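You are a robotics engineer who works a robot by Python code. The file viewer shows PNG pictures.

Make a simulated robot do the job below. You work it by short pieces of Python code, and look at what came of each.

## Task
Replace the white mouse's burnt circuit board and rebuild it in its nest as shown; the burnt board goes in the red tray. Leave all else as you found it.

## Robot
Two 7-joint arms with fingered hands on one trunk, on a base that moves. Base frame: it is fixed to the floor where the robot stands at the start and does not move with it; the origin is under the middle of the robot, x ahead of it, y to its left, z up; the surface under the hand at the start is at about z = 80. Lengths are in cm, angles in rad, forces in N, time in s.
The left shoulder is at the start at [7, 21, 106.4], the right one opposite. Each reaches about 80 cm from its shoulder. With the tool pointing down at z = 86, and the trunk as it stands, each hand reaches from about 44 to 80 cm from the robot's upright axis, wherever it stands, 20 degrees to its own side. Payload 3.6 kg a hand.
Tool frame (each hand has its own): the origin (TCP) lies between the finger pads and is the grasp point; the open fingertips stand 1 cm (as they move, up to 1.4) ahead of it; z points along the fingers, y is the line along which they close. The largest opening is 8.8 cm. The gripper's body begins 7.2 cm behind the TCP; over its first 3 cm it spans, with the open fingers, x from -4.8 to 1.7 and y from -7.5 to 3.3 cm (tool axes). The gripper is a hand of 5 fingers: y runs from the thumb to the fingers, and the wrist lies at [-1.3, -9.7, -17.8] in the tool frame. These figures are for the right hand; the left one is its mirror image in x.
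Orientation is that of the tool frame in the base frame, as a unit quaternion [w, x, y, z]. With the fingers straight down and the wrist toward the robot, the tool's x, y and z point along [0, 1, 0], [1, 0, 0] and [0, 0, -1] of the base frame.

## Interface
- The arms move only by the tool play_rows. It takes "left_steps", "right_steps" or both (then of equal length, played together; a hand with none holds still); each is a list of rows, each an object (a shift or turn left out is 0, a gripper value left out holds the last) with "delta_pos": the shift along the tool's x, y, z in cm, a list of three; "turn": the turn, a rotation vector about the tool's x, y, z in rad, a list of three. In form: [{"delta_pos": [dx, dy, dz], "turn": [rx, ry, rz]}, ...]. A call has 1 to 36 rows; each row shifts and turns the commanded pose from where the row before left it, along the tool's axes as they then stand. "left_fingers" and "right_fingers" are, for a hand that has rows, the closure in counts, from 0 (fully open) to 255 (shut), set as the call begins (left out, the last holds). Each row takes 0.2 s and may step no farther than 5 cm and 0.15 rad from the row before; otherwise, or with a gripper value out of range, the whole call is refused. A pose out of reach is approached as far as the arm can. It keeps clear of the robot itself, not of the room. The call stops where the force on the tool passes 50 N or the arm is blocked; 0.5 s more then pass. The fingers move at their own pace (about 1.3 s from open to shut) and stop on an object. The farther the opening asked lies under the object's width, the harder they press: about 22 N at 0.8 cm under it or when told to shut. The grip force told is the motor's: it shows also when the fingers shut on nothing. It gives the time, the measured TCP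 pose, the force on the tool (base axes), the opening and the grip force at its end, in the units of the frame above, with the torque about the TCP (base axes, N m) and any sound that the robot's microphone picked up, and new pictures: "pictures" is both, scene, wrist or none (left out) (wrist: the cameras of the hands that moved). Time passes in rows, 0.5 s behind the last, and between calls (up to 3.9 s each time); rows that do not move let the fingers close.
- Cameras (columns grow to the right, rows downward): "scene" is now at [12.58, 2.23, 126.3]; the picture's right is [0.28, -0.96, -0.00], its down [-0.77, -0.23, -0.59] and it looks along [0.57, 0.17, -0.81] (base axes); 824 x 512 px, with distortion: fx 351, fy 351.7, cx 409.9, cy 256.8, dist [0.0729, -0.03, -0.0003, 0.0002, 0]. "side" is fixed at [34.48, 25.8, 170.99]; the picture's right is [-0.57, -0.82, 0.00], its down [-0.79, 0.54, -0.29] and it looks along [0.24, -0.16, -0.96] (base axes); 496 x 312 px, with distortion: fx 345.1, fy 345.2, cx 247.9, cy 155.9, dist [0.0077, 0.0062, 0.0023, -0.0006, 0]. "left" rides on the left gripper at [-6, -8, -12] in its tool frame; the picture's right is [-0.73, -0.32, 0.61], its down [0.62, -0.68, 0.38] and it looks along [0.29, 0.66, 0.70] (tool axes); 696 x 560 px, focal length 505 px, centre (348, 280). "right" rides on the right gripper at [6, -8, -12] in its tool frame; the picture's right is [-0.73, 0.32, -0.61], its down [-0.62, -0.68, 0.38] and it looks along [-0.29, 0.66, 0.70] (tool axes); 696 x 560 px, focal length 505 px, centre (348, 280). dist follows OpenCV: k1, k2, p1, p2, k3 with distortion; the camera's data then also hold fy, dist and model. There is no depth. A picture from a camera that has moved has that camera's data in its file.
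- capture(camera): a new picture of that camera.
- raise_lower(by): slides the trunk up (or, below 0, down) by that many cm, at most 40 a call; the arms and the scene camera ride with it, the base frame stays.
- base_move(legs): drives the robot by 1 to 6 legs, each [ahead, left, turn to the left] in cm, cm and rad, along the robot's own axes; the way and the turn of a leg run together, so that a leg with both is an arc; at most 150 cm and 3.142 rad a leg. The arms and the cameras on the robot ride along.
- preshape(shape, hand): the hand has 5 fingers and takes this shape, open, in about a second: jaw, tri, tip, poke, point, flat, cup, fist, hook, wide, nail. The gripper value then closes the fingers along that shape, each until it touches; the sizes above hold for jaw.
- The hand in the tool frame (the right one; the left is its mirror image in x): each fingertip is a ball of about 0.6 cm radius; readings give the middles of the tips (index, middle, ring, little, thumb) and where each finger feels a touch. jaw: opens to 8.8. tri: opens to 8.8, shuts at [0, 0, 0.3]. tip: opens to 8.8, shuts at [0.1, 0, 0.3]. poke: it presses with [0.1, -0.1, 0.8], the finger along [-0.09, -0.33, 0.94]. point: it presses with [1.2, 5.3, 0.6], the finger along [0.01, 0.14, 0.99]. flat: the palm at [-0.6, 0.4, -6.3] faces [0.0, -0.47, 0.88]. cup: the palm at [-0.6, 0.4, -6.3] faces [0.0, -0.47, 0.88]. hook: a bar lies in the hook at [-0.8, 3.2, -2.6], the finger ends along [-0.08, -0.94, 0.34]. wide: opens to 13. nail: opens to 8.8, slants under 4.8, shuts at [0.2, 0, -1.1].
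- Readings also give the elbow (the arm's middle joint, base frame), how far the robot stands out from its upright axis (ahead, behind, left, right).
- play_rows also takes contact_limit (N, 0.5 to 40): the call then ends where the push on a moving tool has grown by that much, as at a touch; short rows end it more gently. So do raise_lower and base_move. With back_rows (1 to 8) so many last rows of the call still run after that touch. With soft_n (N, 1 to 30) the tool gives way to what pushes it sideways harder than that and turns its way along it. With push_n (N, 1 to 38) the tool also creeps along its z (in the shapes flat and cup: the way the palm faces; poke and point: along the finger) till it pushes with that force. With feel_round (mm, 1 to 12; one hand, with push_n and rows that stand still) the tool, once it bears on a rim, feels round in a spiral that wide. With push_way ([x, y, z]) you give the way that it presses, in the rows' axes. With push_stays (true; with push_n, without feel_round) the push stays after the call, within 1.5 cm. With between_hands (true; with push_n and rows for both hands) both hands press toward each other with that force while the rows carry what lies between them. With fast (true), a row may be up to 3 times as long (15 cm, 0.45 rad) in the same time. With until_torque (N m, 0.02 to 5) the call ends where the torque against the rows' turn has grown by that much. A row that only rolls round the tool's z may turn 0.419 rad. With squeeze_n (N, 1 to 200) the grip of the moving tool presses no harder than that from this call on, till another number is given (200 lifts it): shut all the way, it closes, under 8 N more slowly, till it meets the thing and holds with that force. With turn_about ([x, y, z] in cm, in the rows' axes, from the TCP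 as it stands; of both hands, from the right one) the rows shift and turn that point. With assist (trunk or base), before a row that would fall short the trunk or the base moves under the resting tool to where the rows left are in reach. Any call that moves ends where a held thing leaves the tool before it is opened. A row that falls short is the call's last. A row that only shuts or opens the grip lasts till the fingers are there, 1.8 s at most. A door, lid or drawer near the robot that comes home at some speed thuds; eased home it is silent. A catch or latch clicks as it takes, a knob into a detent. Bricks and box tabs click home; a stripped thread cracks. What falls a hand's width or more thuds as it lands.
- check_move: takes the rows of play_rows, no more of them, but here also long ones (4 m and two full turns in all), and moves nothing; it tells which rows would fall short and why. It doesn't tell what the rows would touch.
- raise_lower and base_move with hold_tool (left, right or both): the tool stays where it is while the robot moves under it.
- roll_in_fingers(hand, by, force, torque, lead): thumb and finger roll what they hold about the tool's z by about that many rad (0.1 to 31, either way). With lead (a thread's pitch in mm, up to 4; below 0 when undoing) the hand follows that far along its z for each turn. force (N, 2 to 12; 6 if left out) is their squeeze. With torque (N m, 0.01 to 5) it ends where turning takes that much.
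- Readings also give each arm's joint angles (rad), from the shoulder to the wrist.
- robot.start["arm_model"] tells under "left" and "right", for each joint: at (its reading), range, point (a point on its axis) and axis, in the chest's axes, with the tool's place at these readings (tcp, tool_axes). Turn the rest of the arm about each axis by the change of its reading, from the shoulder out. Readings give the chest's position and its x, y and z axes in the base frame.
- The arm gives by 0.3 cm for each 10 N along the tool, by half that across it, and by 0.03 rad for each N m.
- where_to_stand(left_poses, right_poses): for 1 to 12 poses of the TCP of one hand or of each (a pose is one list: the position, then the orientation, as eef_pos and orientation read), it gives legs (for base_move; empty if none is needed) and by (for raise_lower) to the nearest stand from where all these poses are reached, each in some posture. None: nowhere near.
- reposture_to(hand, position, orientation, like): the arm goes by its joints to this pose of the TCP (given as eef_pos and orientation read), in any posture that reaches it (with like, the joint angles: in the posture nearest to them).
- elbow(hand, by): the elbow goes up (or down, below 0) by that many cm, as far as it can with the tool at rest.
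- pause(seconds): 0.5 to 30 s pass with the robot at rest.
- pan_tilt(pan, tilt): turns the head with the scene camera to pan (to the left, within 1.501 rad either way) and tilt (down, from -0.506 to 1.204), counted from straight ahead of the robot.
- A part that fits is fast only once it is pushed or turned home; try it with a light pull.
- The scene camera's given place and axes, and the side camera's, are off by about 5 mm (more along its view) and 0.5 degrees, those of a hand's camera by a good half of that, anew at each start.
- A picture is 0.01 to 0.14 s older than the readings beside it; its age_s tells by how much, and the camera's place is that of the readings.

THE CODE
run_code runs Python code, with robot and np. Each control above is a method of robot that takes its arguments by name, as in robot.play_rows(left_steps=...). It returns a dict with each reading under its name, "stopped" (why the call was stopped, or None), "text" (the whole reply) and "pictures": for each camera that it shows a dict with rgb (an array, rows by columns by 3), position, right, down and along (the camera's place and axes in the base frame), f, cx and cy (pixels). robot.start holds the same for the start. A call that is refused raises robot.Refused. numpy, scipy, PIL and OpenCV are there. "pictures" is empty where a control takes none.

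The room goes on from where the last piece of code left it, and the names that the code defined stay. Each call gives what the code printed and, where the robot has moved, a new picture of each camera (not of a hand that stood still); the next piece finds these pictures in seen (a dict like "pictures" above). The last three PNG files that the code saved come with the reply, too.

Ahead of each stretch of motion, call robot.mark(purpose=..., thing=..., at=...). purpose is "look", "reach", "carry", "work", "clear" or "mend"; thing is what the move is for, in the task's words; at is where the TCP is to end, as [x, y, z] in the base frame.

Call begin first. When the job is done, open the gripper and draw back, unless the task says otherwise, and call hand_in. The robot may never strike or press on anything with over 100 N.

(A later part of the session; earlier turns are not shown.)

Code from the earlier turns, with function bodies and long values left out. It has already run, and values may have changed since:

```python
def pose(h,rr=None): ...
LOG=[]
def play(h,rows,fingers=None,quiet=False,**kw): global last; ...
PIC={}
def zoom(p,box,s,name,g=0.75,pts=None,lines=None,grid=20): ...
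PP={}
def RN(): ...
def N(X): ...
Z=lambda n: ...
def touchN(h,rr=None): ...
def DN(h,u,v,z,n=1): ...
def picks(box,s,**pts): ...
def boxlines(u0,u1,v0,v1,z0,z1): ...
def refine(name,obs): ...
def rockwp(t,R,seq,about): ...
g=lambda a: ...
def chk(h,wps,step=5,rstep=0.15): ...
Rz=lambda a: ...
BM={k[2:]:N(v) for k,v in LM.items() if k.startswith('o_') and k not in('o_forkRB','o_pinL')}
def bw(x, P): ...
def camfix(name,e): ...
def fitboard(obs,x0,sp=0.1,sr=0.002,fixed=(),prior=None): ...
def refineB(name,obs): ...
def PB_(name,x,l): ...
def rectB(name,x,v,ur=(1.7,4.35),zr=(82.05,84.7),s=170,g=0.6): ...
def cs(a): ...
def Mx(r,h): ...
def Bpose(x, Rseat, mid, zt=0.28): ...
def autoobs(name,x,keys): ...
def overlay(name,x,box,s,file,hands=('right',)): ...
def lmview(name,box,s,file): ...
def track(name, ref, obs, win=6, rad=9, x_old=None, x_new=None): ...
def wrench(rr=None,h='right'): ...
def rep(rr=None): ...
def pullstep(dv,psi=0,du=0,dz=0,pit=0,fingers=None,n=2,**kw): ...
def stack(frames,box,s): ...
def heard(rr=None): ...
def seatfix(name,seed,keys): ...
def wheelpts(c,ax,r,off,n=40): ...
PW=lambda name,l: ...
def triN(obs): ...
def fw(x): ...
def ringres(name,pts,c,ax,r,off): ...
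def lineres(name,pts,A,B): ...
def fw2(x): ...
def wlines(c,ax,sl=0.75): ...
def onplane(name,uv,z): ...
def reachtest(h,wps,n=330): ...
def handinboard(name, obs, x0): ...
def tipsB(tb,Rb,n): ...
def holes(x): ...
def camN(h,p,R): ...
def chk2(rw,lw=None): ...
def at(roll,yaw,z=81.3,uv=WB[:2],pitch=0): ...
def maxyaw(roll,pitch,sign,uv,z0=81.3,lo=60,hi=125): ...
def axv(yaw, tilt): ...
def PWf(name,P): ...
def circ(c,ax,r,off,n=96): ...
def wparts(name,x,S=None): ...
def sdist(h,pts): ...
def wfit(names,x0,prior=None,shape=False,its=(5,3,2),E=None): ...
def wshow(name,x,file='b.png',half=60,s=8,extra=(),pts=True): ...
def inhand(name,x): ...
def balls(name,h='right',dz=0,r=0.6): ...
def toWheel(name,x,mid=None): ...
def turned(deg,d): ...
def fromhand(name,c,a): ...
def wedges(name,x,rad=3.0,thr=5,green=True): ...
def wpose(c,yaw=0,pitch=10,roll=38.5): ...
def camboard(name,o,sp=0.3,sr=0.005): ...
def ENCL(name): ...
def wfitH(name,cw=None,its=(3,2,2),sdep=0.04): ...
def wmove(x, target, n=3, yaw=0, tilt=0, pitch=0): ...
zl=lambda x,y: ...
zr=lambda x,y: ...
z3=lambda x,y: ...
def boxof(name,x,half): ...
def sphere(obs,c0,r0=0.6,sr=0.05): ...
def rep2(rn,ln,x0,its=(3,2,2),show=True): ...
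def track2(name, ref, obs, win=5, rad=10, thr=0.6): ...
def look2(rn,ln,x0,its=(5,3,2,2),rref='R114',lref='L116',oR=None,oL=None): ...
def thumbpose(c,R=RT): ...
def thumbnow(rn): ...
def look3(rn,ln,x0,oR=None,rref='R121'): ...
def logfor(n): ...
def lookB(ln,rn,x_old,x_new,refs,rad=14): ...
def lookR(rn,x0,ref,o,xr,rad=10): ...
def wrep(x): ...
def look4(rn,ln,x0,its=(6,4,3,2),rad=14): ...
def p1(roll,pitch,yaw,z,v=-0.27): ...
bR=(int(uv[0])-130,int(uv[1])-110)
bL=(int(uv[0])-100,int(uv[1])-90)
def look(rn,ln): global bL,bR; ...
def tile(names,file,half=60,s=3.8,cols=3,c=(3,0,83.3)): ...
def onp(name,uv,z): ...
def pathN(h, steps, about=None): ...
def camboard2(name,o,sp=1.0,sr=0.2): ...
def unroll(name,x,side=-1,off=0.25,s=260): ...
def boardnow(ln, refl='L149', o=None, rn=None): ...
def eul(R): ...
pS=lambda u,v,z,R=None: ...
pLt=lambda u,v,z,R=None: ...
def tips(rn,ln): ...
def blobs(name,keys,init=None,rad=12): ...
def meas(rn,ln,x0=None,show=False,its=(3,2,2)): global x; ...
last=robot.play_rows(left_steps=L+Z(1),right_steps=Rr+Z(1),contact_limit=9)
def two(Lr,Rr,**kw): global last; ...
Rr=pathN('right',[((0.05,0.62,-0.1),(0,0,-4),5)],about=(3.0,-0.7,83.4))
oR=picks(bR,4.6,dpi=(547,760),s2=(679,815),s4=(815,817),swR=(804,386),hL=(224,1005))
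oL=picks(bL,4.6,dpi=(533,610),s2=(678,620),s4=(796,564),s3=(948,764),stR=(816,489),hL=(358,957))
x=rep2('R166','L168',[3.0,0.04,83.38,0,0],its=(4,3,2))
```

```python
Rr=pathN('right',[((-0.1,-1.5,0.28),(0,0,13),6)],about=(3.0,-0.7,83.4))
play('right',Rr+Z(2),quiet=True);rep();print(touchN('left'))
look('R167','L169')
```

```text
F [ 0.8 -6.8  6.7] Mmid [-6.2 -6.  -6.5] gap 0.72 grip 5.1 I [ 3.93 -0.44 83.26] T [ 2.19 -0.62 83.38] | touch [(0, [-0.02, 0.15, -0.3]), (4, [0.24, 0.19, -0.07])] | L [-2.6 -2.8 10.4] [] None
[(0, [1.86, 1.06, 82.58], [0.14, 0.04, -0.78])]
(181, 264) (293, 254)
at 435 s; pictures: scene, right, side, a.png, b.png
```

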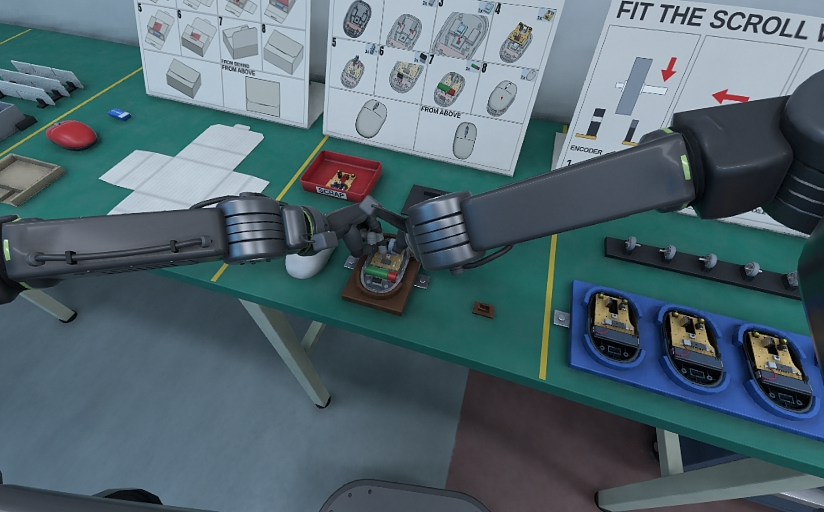

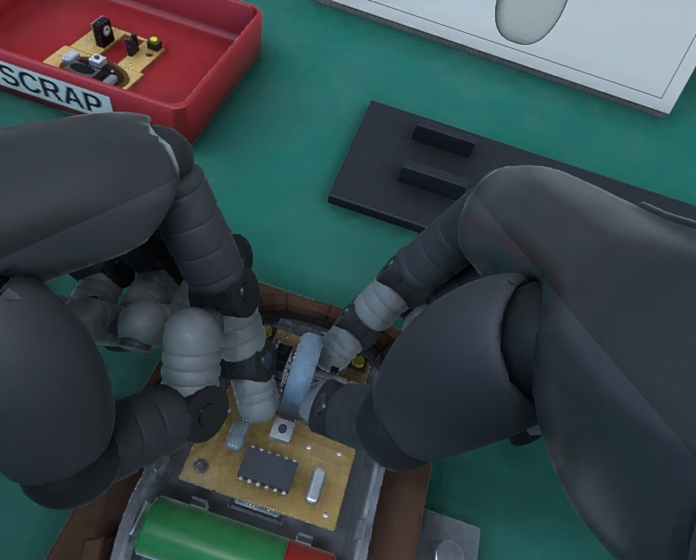

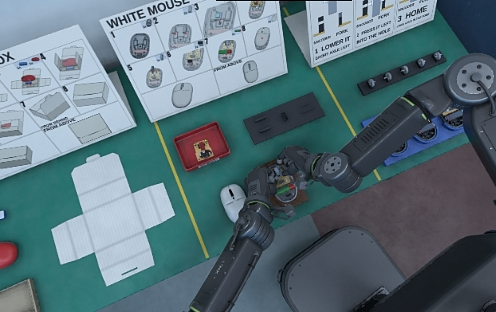

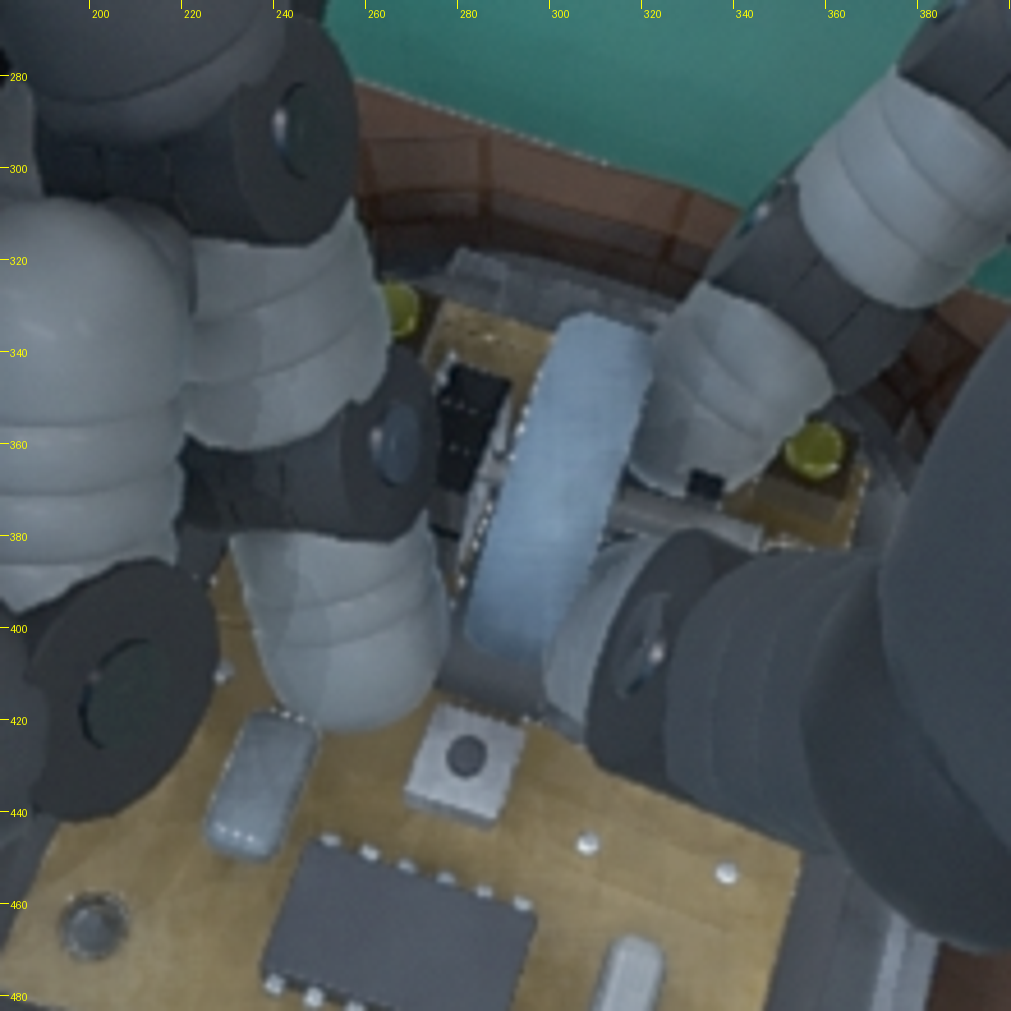

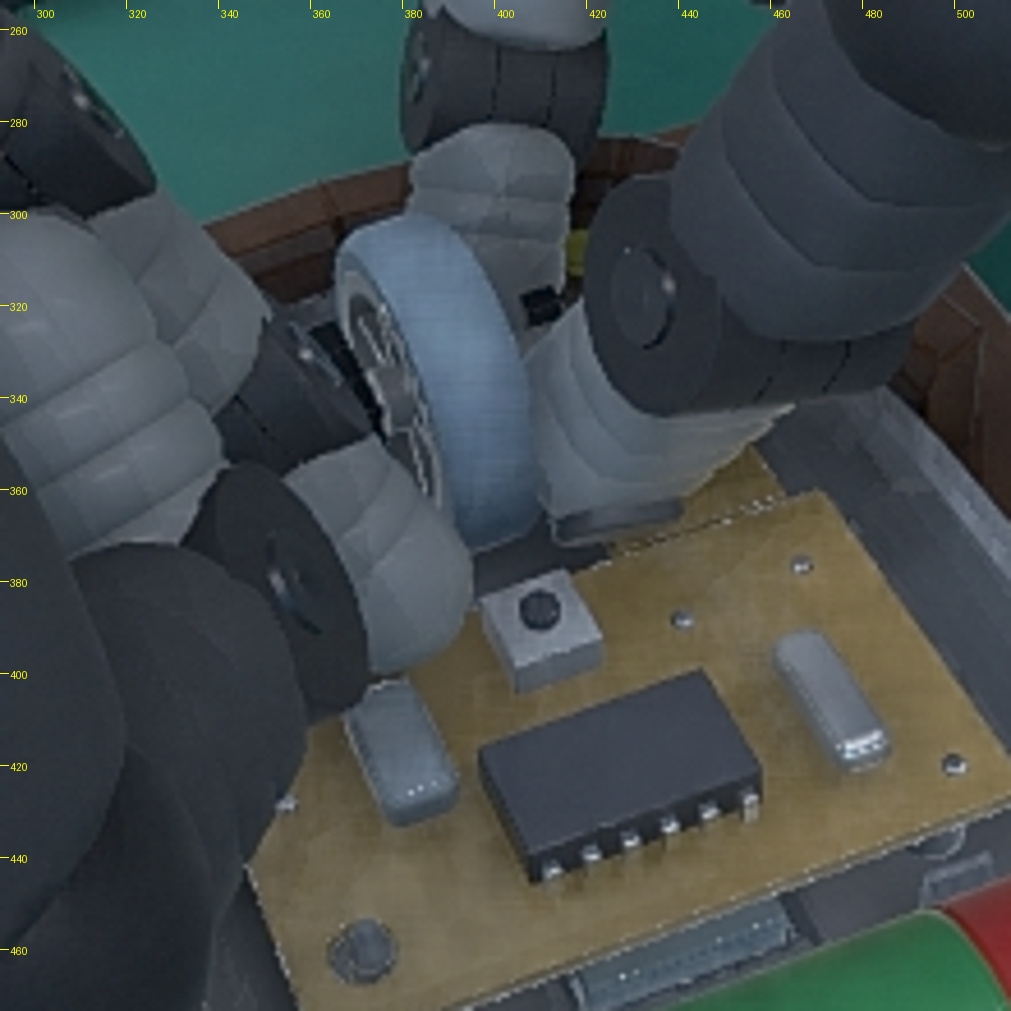

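```python
oR=picks(bR,4.6,dpi=(466,755),s2=(588,843),s4=(726,873),swR=(816,450),l2=(224,672),stR=(803,852),hL=(94,927),swL=(394,308))
camboard('R167',oR)
oL=picks(bL,4.6,dpi=(539,609),s2=(682,620),s4=(802,565),s3=(955,765),stR=(821,491),hL=(363,952),l3=(286,803))
camboard('L169',oL);PREV={'R':'R167','L':'L169'}
x=rep2('R167','L169',[3.0,0.0,83.36,0,0],its=(4,3,2));wrep(x);tips('R167','L169')
```

```text
R167 [ 0.17 -0.03 -0.08] [ 0.35 -0.4   0.05] {'dpi': [0.1, 0.1], 's2': [-0.2, 0.2], 's4': [-0.0, 0.6], 'swR': [-0.0, -0.0], 'l2': [-0.1, -0.1], 'stR': [1.5, -7.5], 'hL': [0.1, -0.6], 'swL': [-0.2, 0.2]}
L169 [-0.05  0.28 -0.09] [-0.36 -0.78 -0.18] {'dpi': [-0.1, 0.1], 's2': [-0.1, -0.0], 's4': [0.2, -0.1], 's3': [-0.1, 0.1], 'stR': [-0.0, -0.1], 'hL': [-0.1, 0.1], 'l3': [0.3, -0.1]}
wheel [ 3.01 -0.   83.36  1.4  -0.3 ] sd [0.01 0.   0.01 0.17 0.2 ] rms px 0.49 {'R167': {'t': 66, 'l': 37, 's': 8}, 'L169': {'t': 52, 'l': 13, 's': 1}}
 tip-hole [-0.04  0.2   0.06] at fork [ 3.03 -0.85 83.37] inhand (array([ 0.68, -0.17,  0.66]), array([ 0.87, -0.1 ,  0.47]))
  tip [ 3.    0.73 83.36] end [ 3.05 -1.36 83.37] at fork [ 3.03 -0.85 83.37]
I,T [[3.81, -0.73, 83.33], [2.06, -0.9, 83.44]] left [ 2.42  0.8  83.12]
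at 435 s; pictures: a.png, b.png
```

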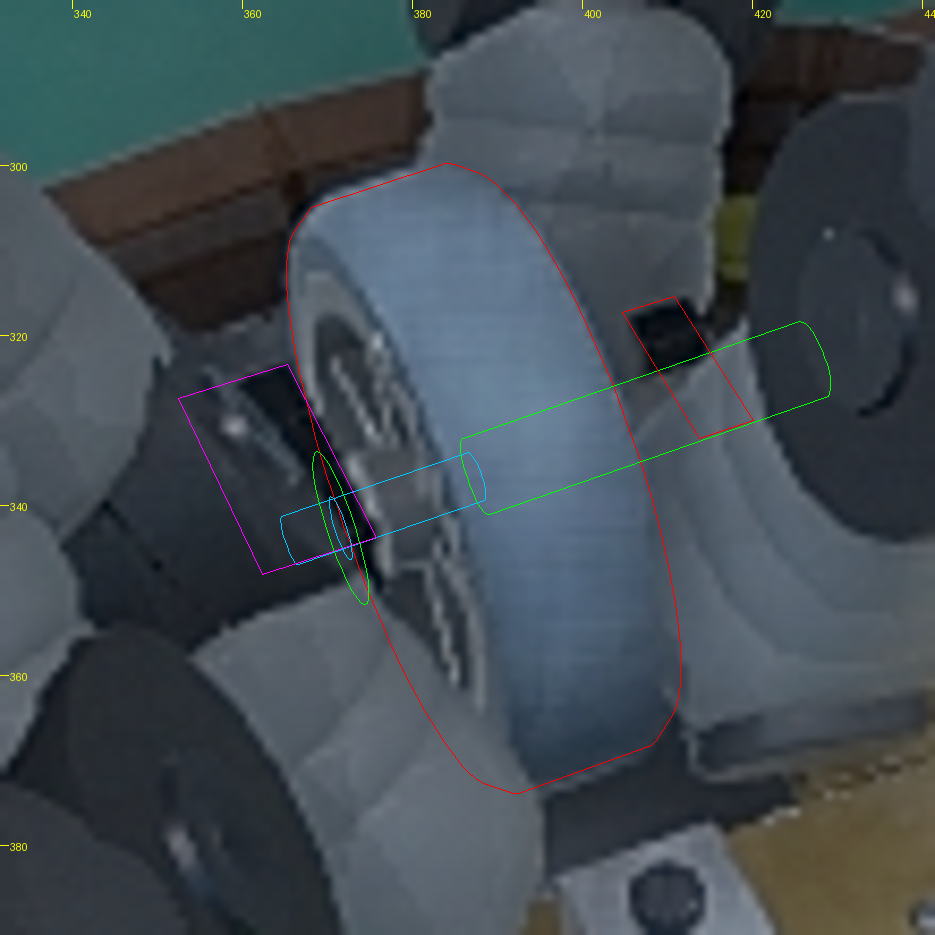

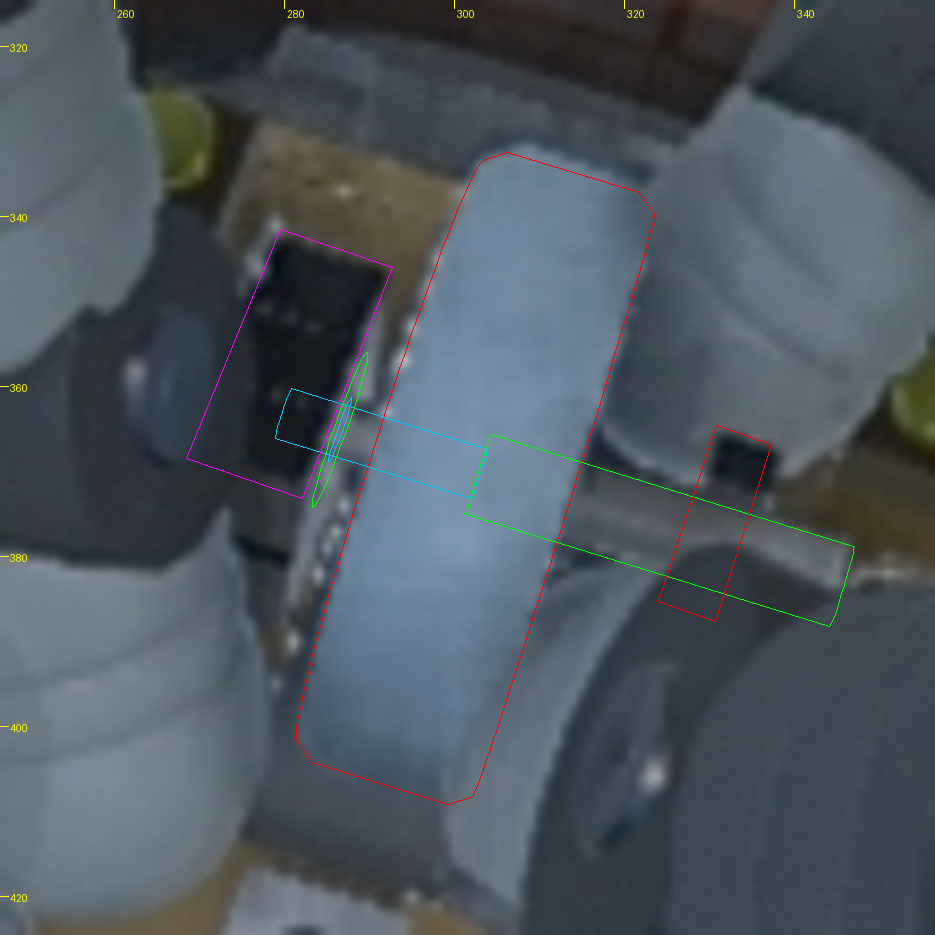

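```python
Rr=pathN('right',[((0.0,-0.55,0.22),(0,0,4),4)],about=(3.0,-0.8,83.4))
play('right',Rr+Z(2),quiet=True);rep();print(touchN('left'))
look('R168','L170')
```

```text
F [0.8 1.5 2.6] Mmid [ 1.7 -1.4 -2.7] gap 0.82 grip 4.7 I [ 4.11 -0.58 83.31] T [ 2.38 -0.89 83.41] | touch [(0, [-0.03, 0.22, -0.43]), (4, [0.53, 0.08, -0.04])] | L [-3.2 -4.6 10.9] [] None
[(0, [1.92, 1.08, 82.59], [0.2, 0.05, -0.77])]
(176, 265) (295, 251)
at 437 s; pictures: scene, right, side, a.png, b.png
```

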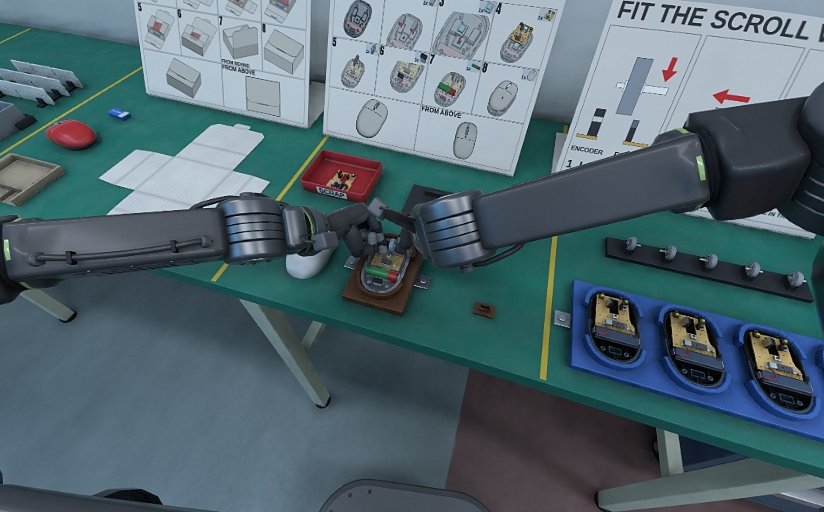

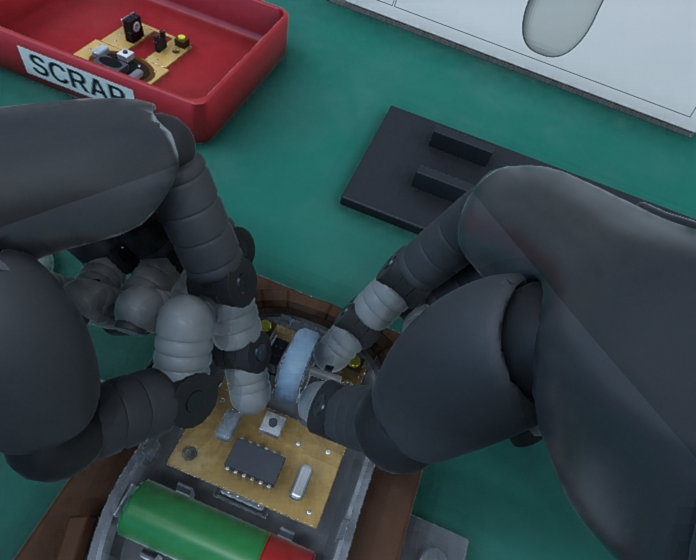

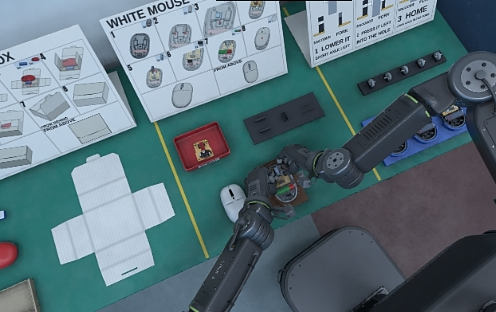

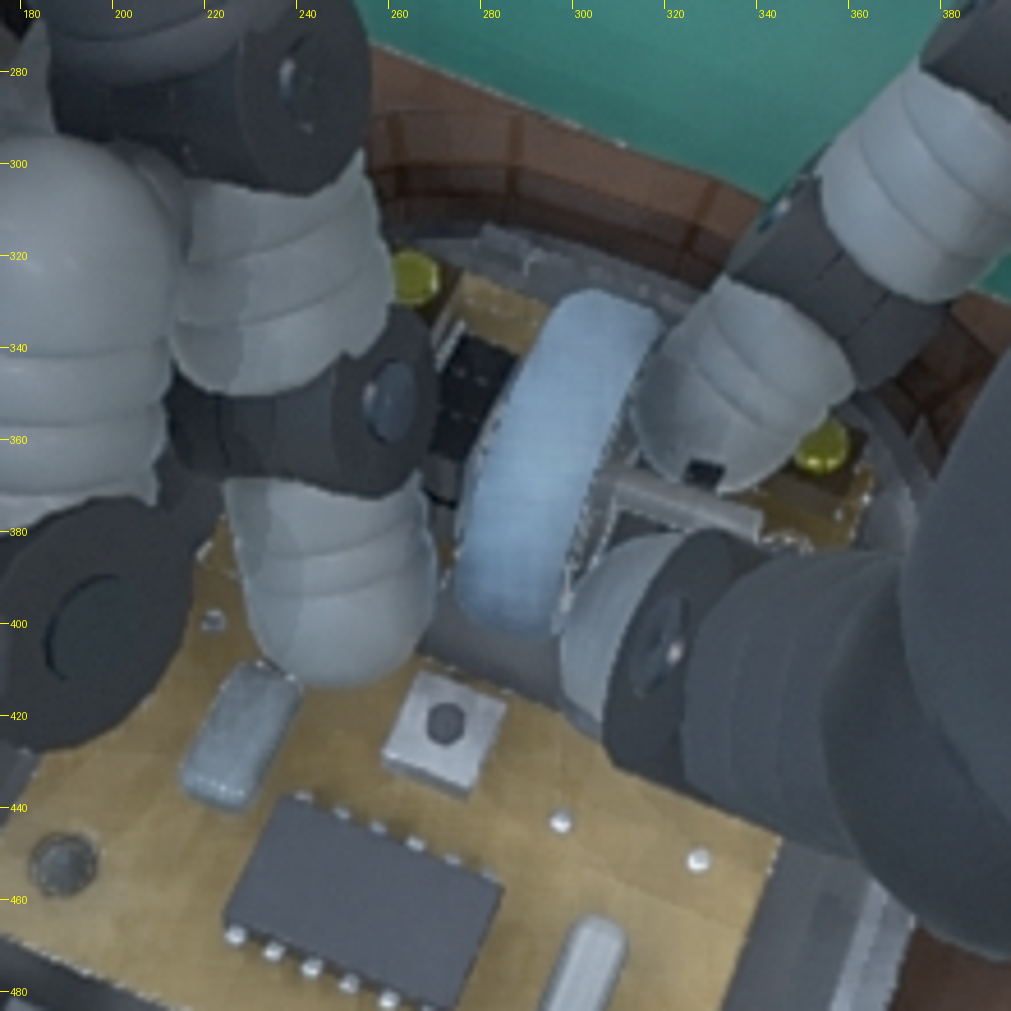

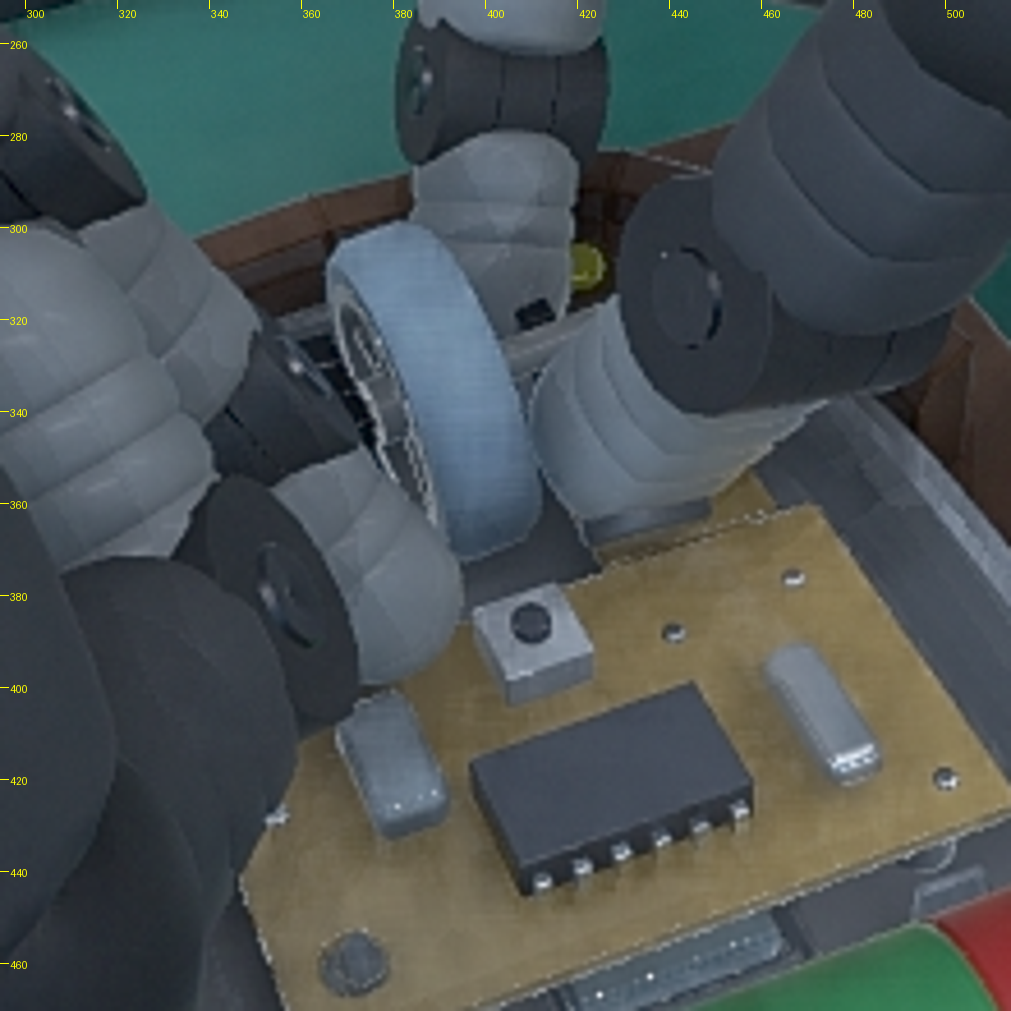

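```python
oR=picks(bR,4.6,dpi=(446,722),s2=(561,822),s4=(698,860),swR=(822,446),l2=(212,621),hL=(63,864),swL=(412,276))
camboard('R168',oR)
oL=picks(bL,4.6,dpi=(531,622),s2=(674,633),s4=(793,578),s3=(946,778),stR=(813,504),hL=(354,964),l3=(277,816))
camboard('L170',oL);PREV={'R':'R168','L':'L170'}
x=rep2('R168','L170',[3.0,-0.03,83.38,0,-3],its=(4,3,2));wrep(x);tips('R168','L170')
```

```text
R168 [ 0.12  0.2  -0.16] [ 0.03 -0.63  0.19] {'dpi': [-0.1, 0.1], 's2': [0.0, -0.1], 's4': [0.0, 0.8], 'swR': [0.0, -0.2], 'l2': [0.2, 0.3], 'hL': [0.0, -0.4], 'swL': [-0.3, -0.1]}
L170 [ 0.09  0.18 -0.09] [-0.39 -0.49 -0.24] {'dpi': [-0.2, 0.1], 's2': [-0.2, -0.0], 's4': [0.4, -0.1], 's3': [-0.0, 0.1], 'stR': [-0.1, -0.0], 'hL': [-0.1, 0.2], 'l3': [0.4, -0.2]}
wheel [ 3.02 -0.01 83.4   1.12 -3.48] sd [0.01 0.   0.01 0.17 0.18] rms px 0.49 {'R168': {'t': 58, 'l': 42, 's': 1}, 'L170': {'t': 73, 'l': 32, 's': 2}}
 tip-hole [-0.03  0.19  0.05] at fork [ 3.03 -0.85 83.45] inhand (array([ 0.88, -0.14,  0.65]), array([ 0.86, -0.02,  0.52]))
  tip [ 3.    0.72 83.35] end [ 3.04 -1.36 83.48] at fork [ 3.03 -0.85 83.45]
I,T [[3.82, -0.86, 83.27], [2.09, -1.16, 83.37]] left [ 2.41  0.81 83.12]
at 437 s; pictures: a.png, b.png
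```

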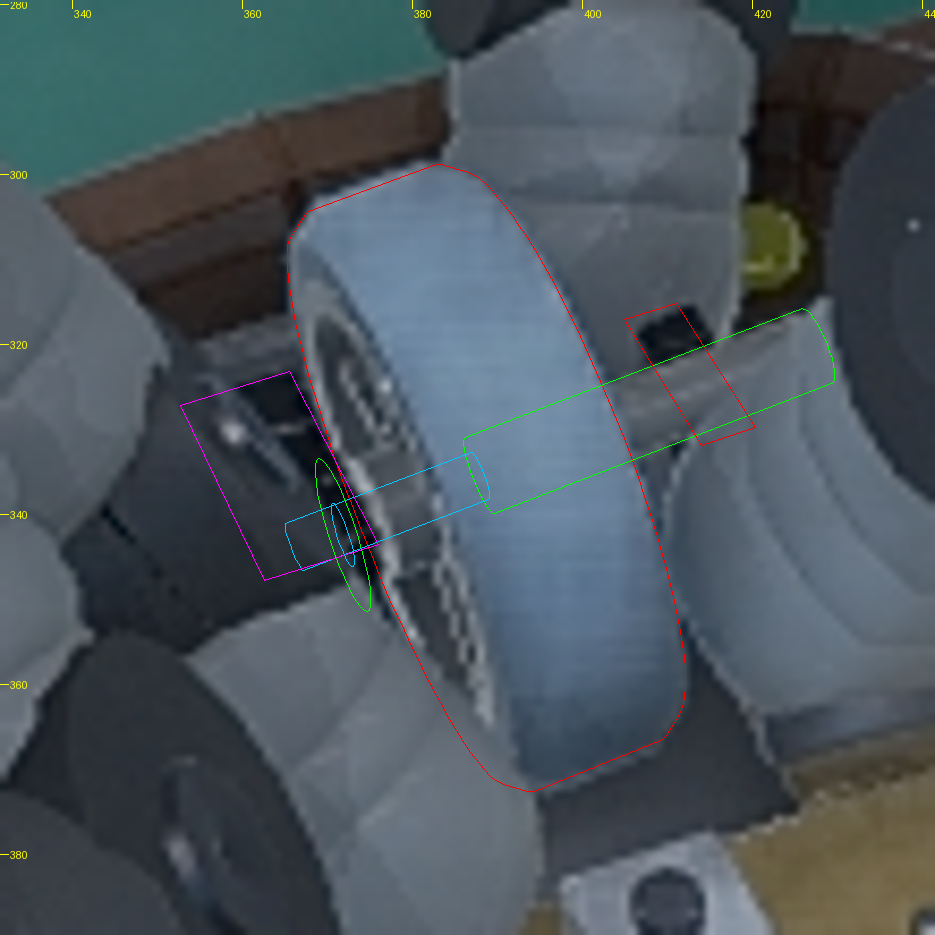

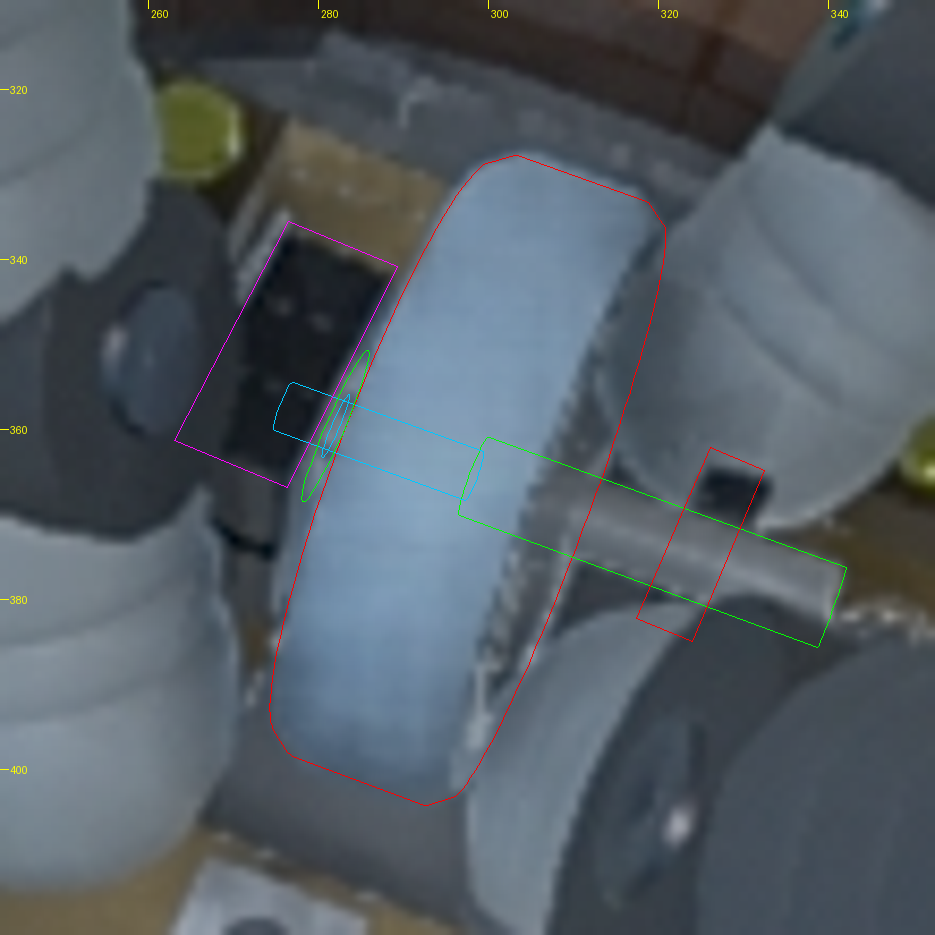

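```python
robot.mark(purpose='clear',thing='wheel',at=[float(a) for a in pose('right')[0]+RN()@np.array([0,-0.3,0.45])])
Rr=Z(1)+pathN('right',[((0.0,-0.3,0.45),(0,-6,0),3)],about=(3.0,-0.9,83.35))
play('right',Rr+Z(1),222,quiet=True);rep();print(touchN('left'))
look('R169','L171')
```

```text
F [-0.  -0.3 -0.4] Mmid [ 3.3 -0.4  1. ] gap 1.11 grip 0.1 I [ 4.44 -0.8  83.68] T [ 2.02 -1.03 83.76] | touch [] | L [-3.8 -4.2 11.4] [] None
[(0, [1.82, 1.07, 82.56], [0.1, 0.04, -0.8])]
(162, 266) (295, 251)
at 439 s; pictures: scene, right, side, a.png, b.png
```

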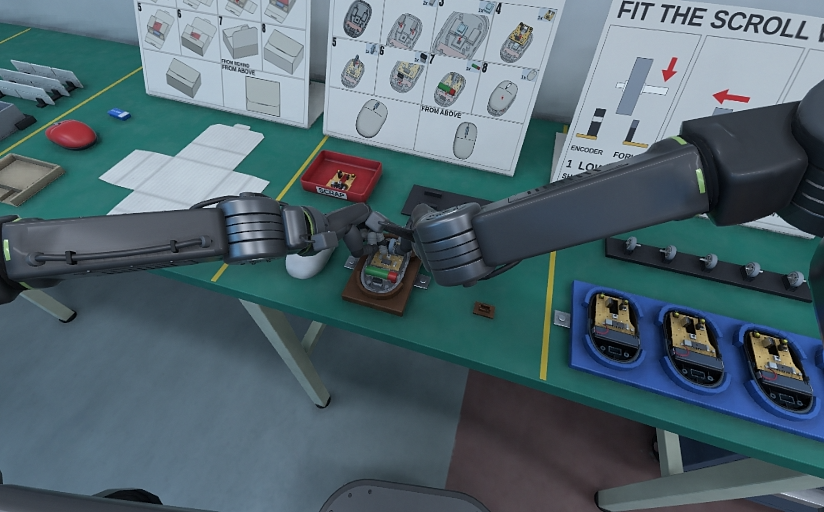

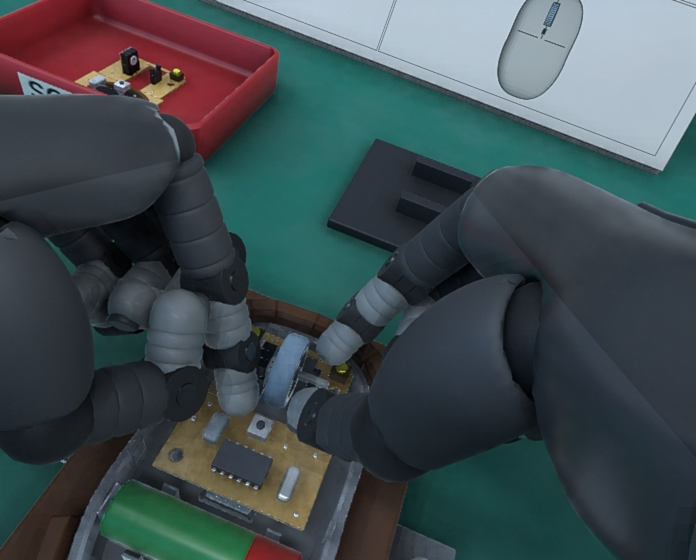

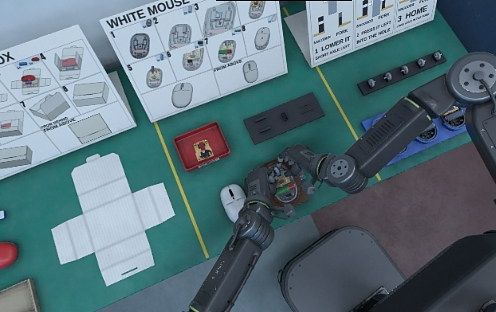

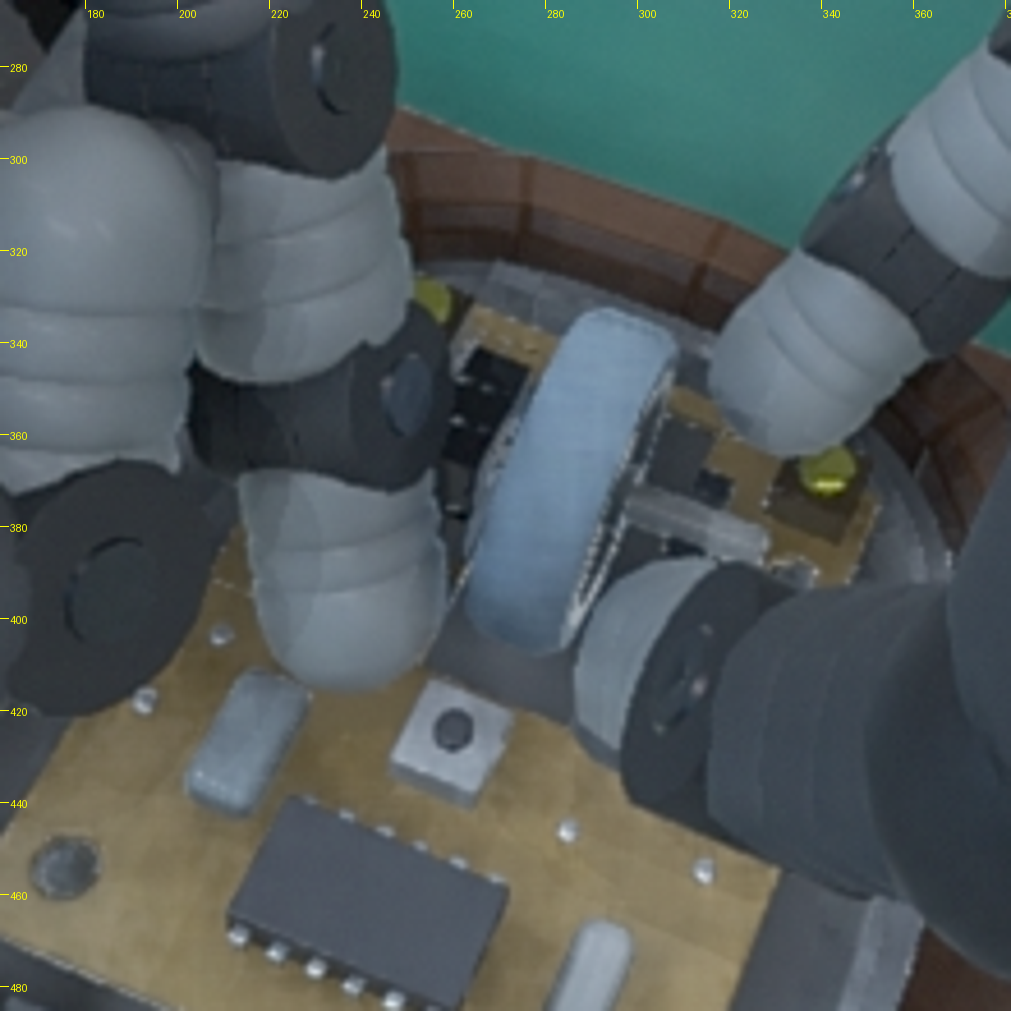

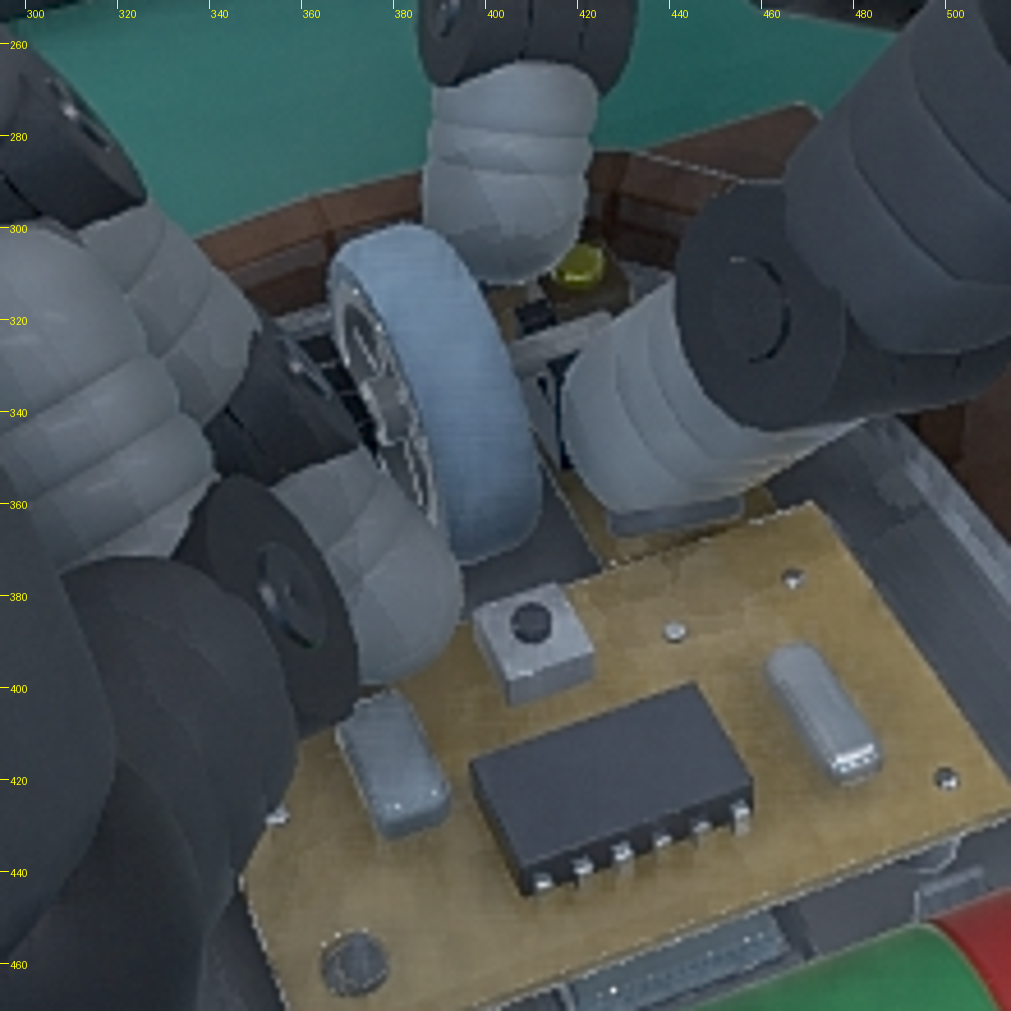

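```python
oR=picks(bR,4.6,dpi=(453,730),s2=(568,831),s4=(704,871),swR=(828,468),l2=(220,634),l3=(145,700),hL=(66,867))
camboard('R169',oR)
oL=picks(bL,4.6,dpi=(531,622),s2=(674,632),s4=(793,578),s3=(946,778),stR=(813,504),hL=(354,964),l3=(277,816),swR=(580,263))
camboard('L171',oL);PREV={'R':'R169','L':'L171'}
x=rep2('R169','L171',[3.0,-0.03,83.38,0,-2],its=(4,3,2));wrep(x);tips('R169','L171')
```

```text
R169 [ 0.11  0.07 -0.1 ] [ 0.26 -0.45  0.01] {'dpi': [0.1, -0.3], 's2': [-0.1, -0.0], 's4': [0.0, 0.6], 'swR': [-0.1, -0.2], 'l2': [0.3, 0.0], 'l3': [-0.1, 0.6], 'hL': [-0.1, -0.2]}
L171 [ 0.13  0.11 -0.09] [-0.07 -0.37 -0.19] {'dpi': [-0.1, -0.0], 's2': [-0.1, 0.1], 's4': [0.5, -0.1], 's3': [-0.1, 0.2], 'stR': [0.1, -0.2], 'hL': [-0.1, 0.1], 'l3': [0.5, -0.3], 'swR': [-0.3, 0.1]}
wheel [ 3.03 -0.03 83.35  1.22 -1.53] sd [0.01 0.   0.01 0.15 0.16] rms px 0.42 {'R169': {'t': 71, 'l': 54, 's': 5}, 'L171': {'t': 70, 'l': 24, 's': 3}}
 tip-hole [-0.02  0.18  0.03] at fork [ 3.05 -0.85 83.37] inhand (array([ 0.97, -0.22,  1.12]), array([ 0.87, -0.03,  0.49]))
  tip [ 3.01  0.7  83.33] end [ 3.06 -1.38 83.38] at fork [ 3.05 -0.85 83.37]
I,T [[4.23, -1.08, 83.6], [1.81, -1.29, 83.68]] left [ 2.4   0.82 83.13]
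at 439 s; pictures: a.png, b.png
```

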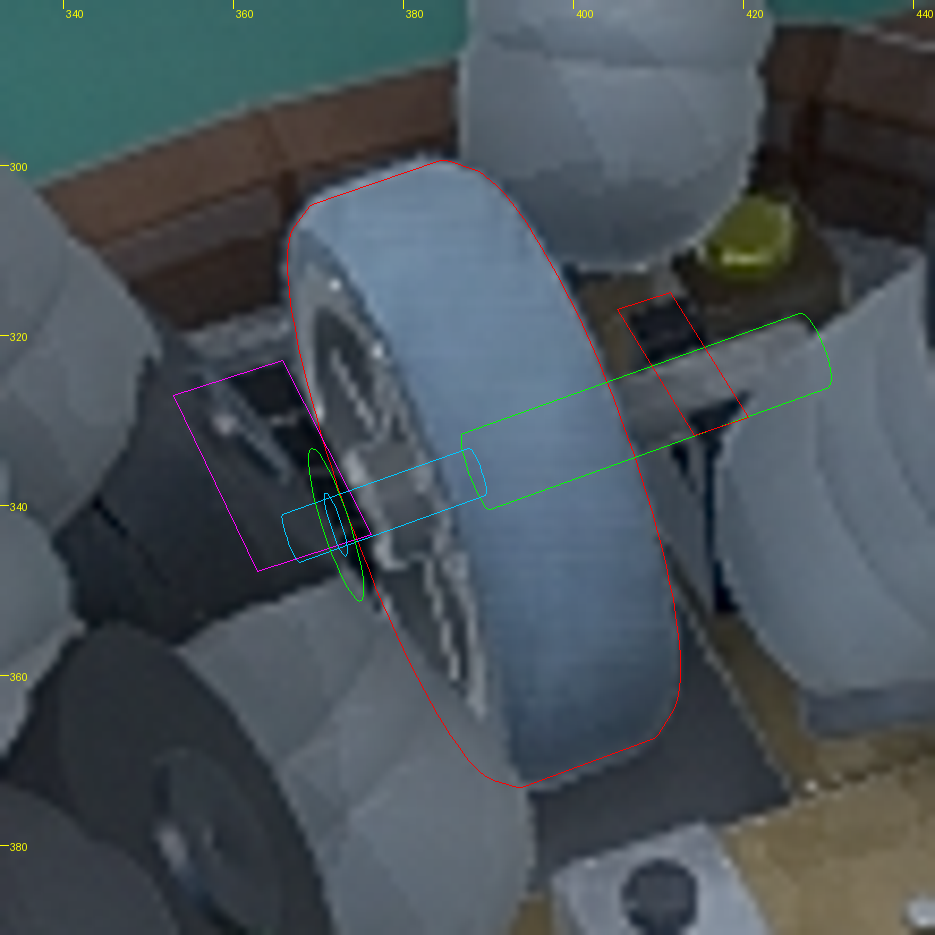

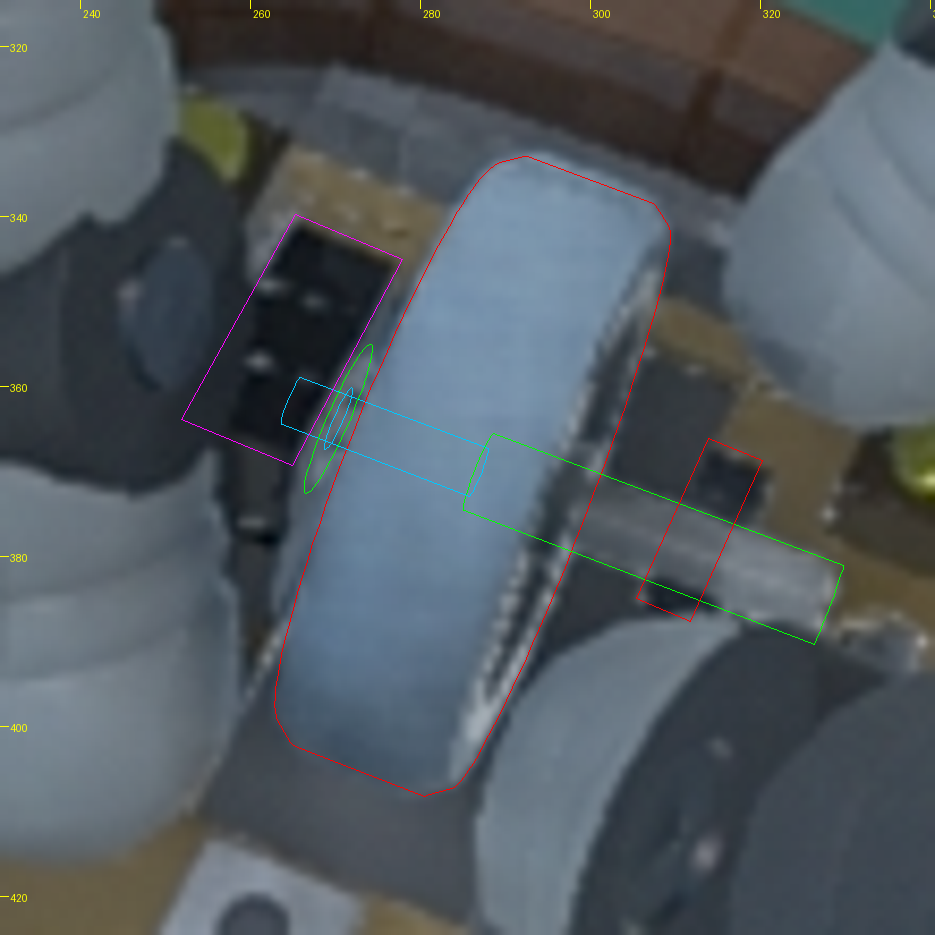

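```python
PPsave={k:PP[k].copy() for k in ('R35','L36','R36','L37','R37','L38') if k in PP}
for rn,fn in (('R35','a.png'),('L36','b.png'),('R37','c.png')):
    uv=PWf(rn,[(3,0,83.3)])[0];b=(int(uv[0])-100,int(uv[1])-90);zoom(PIC[rn],(*b,b[0]+220,b[1]+220),4.6,fn,pts=PWf(rn,[BM[k] for k in BM if k!='icRR']));print(rn,b)
```

```text
R35 (212, 297)
L36 (305, 257)
R37 (222, 295)
at 439 s; pictures: a.png, b.png, c.png
```

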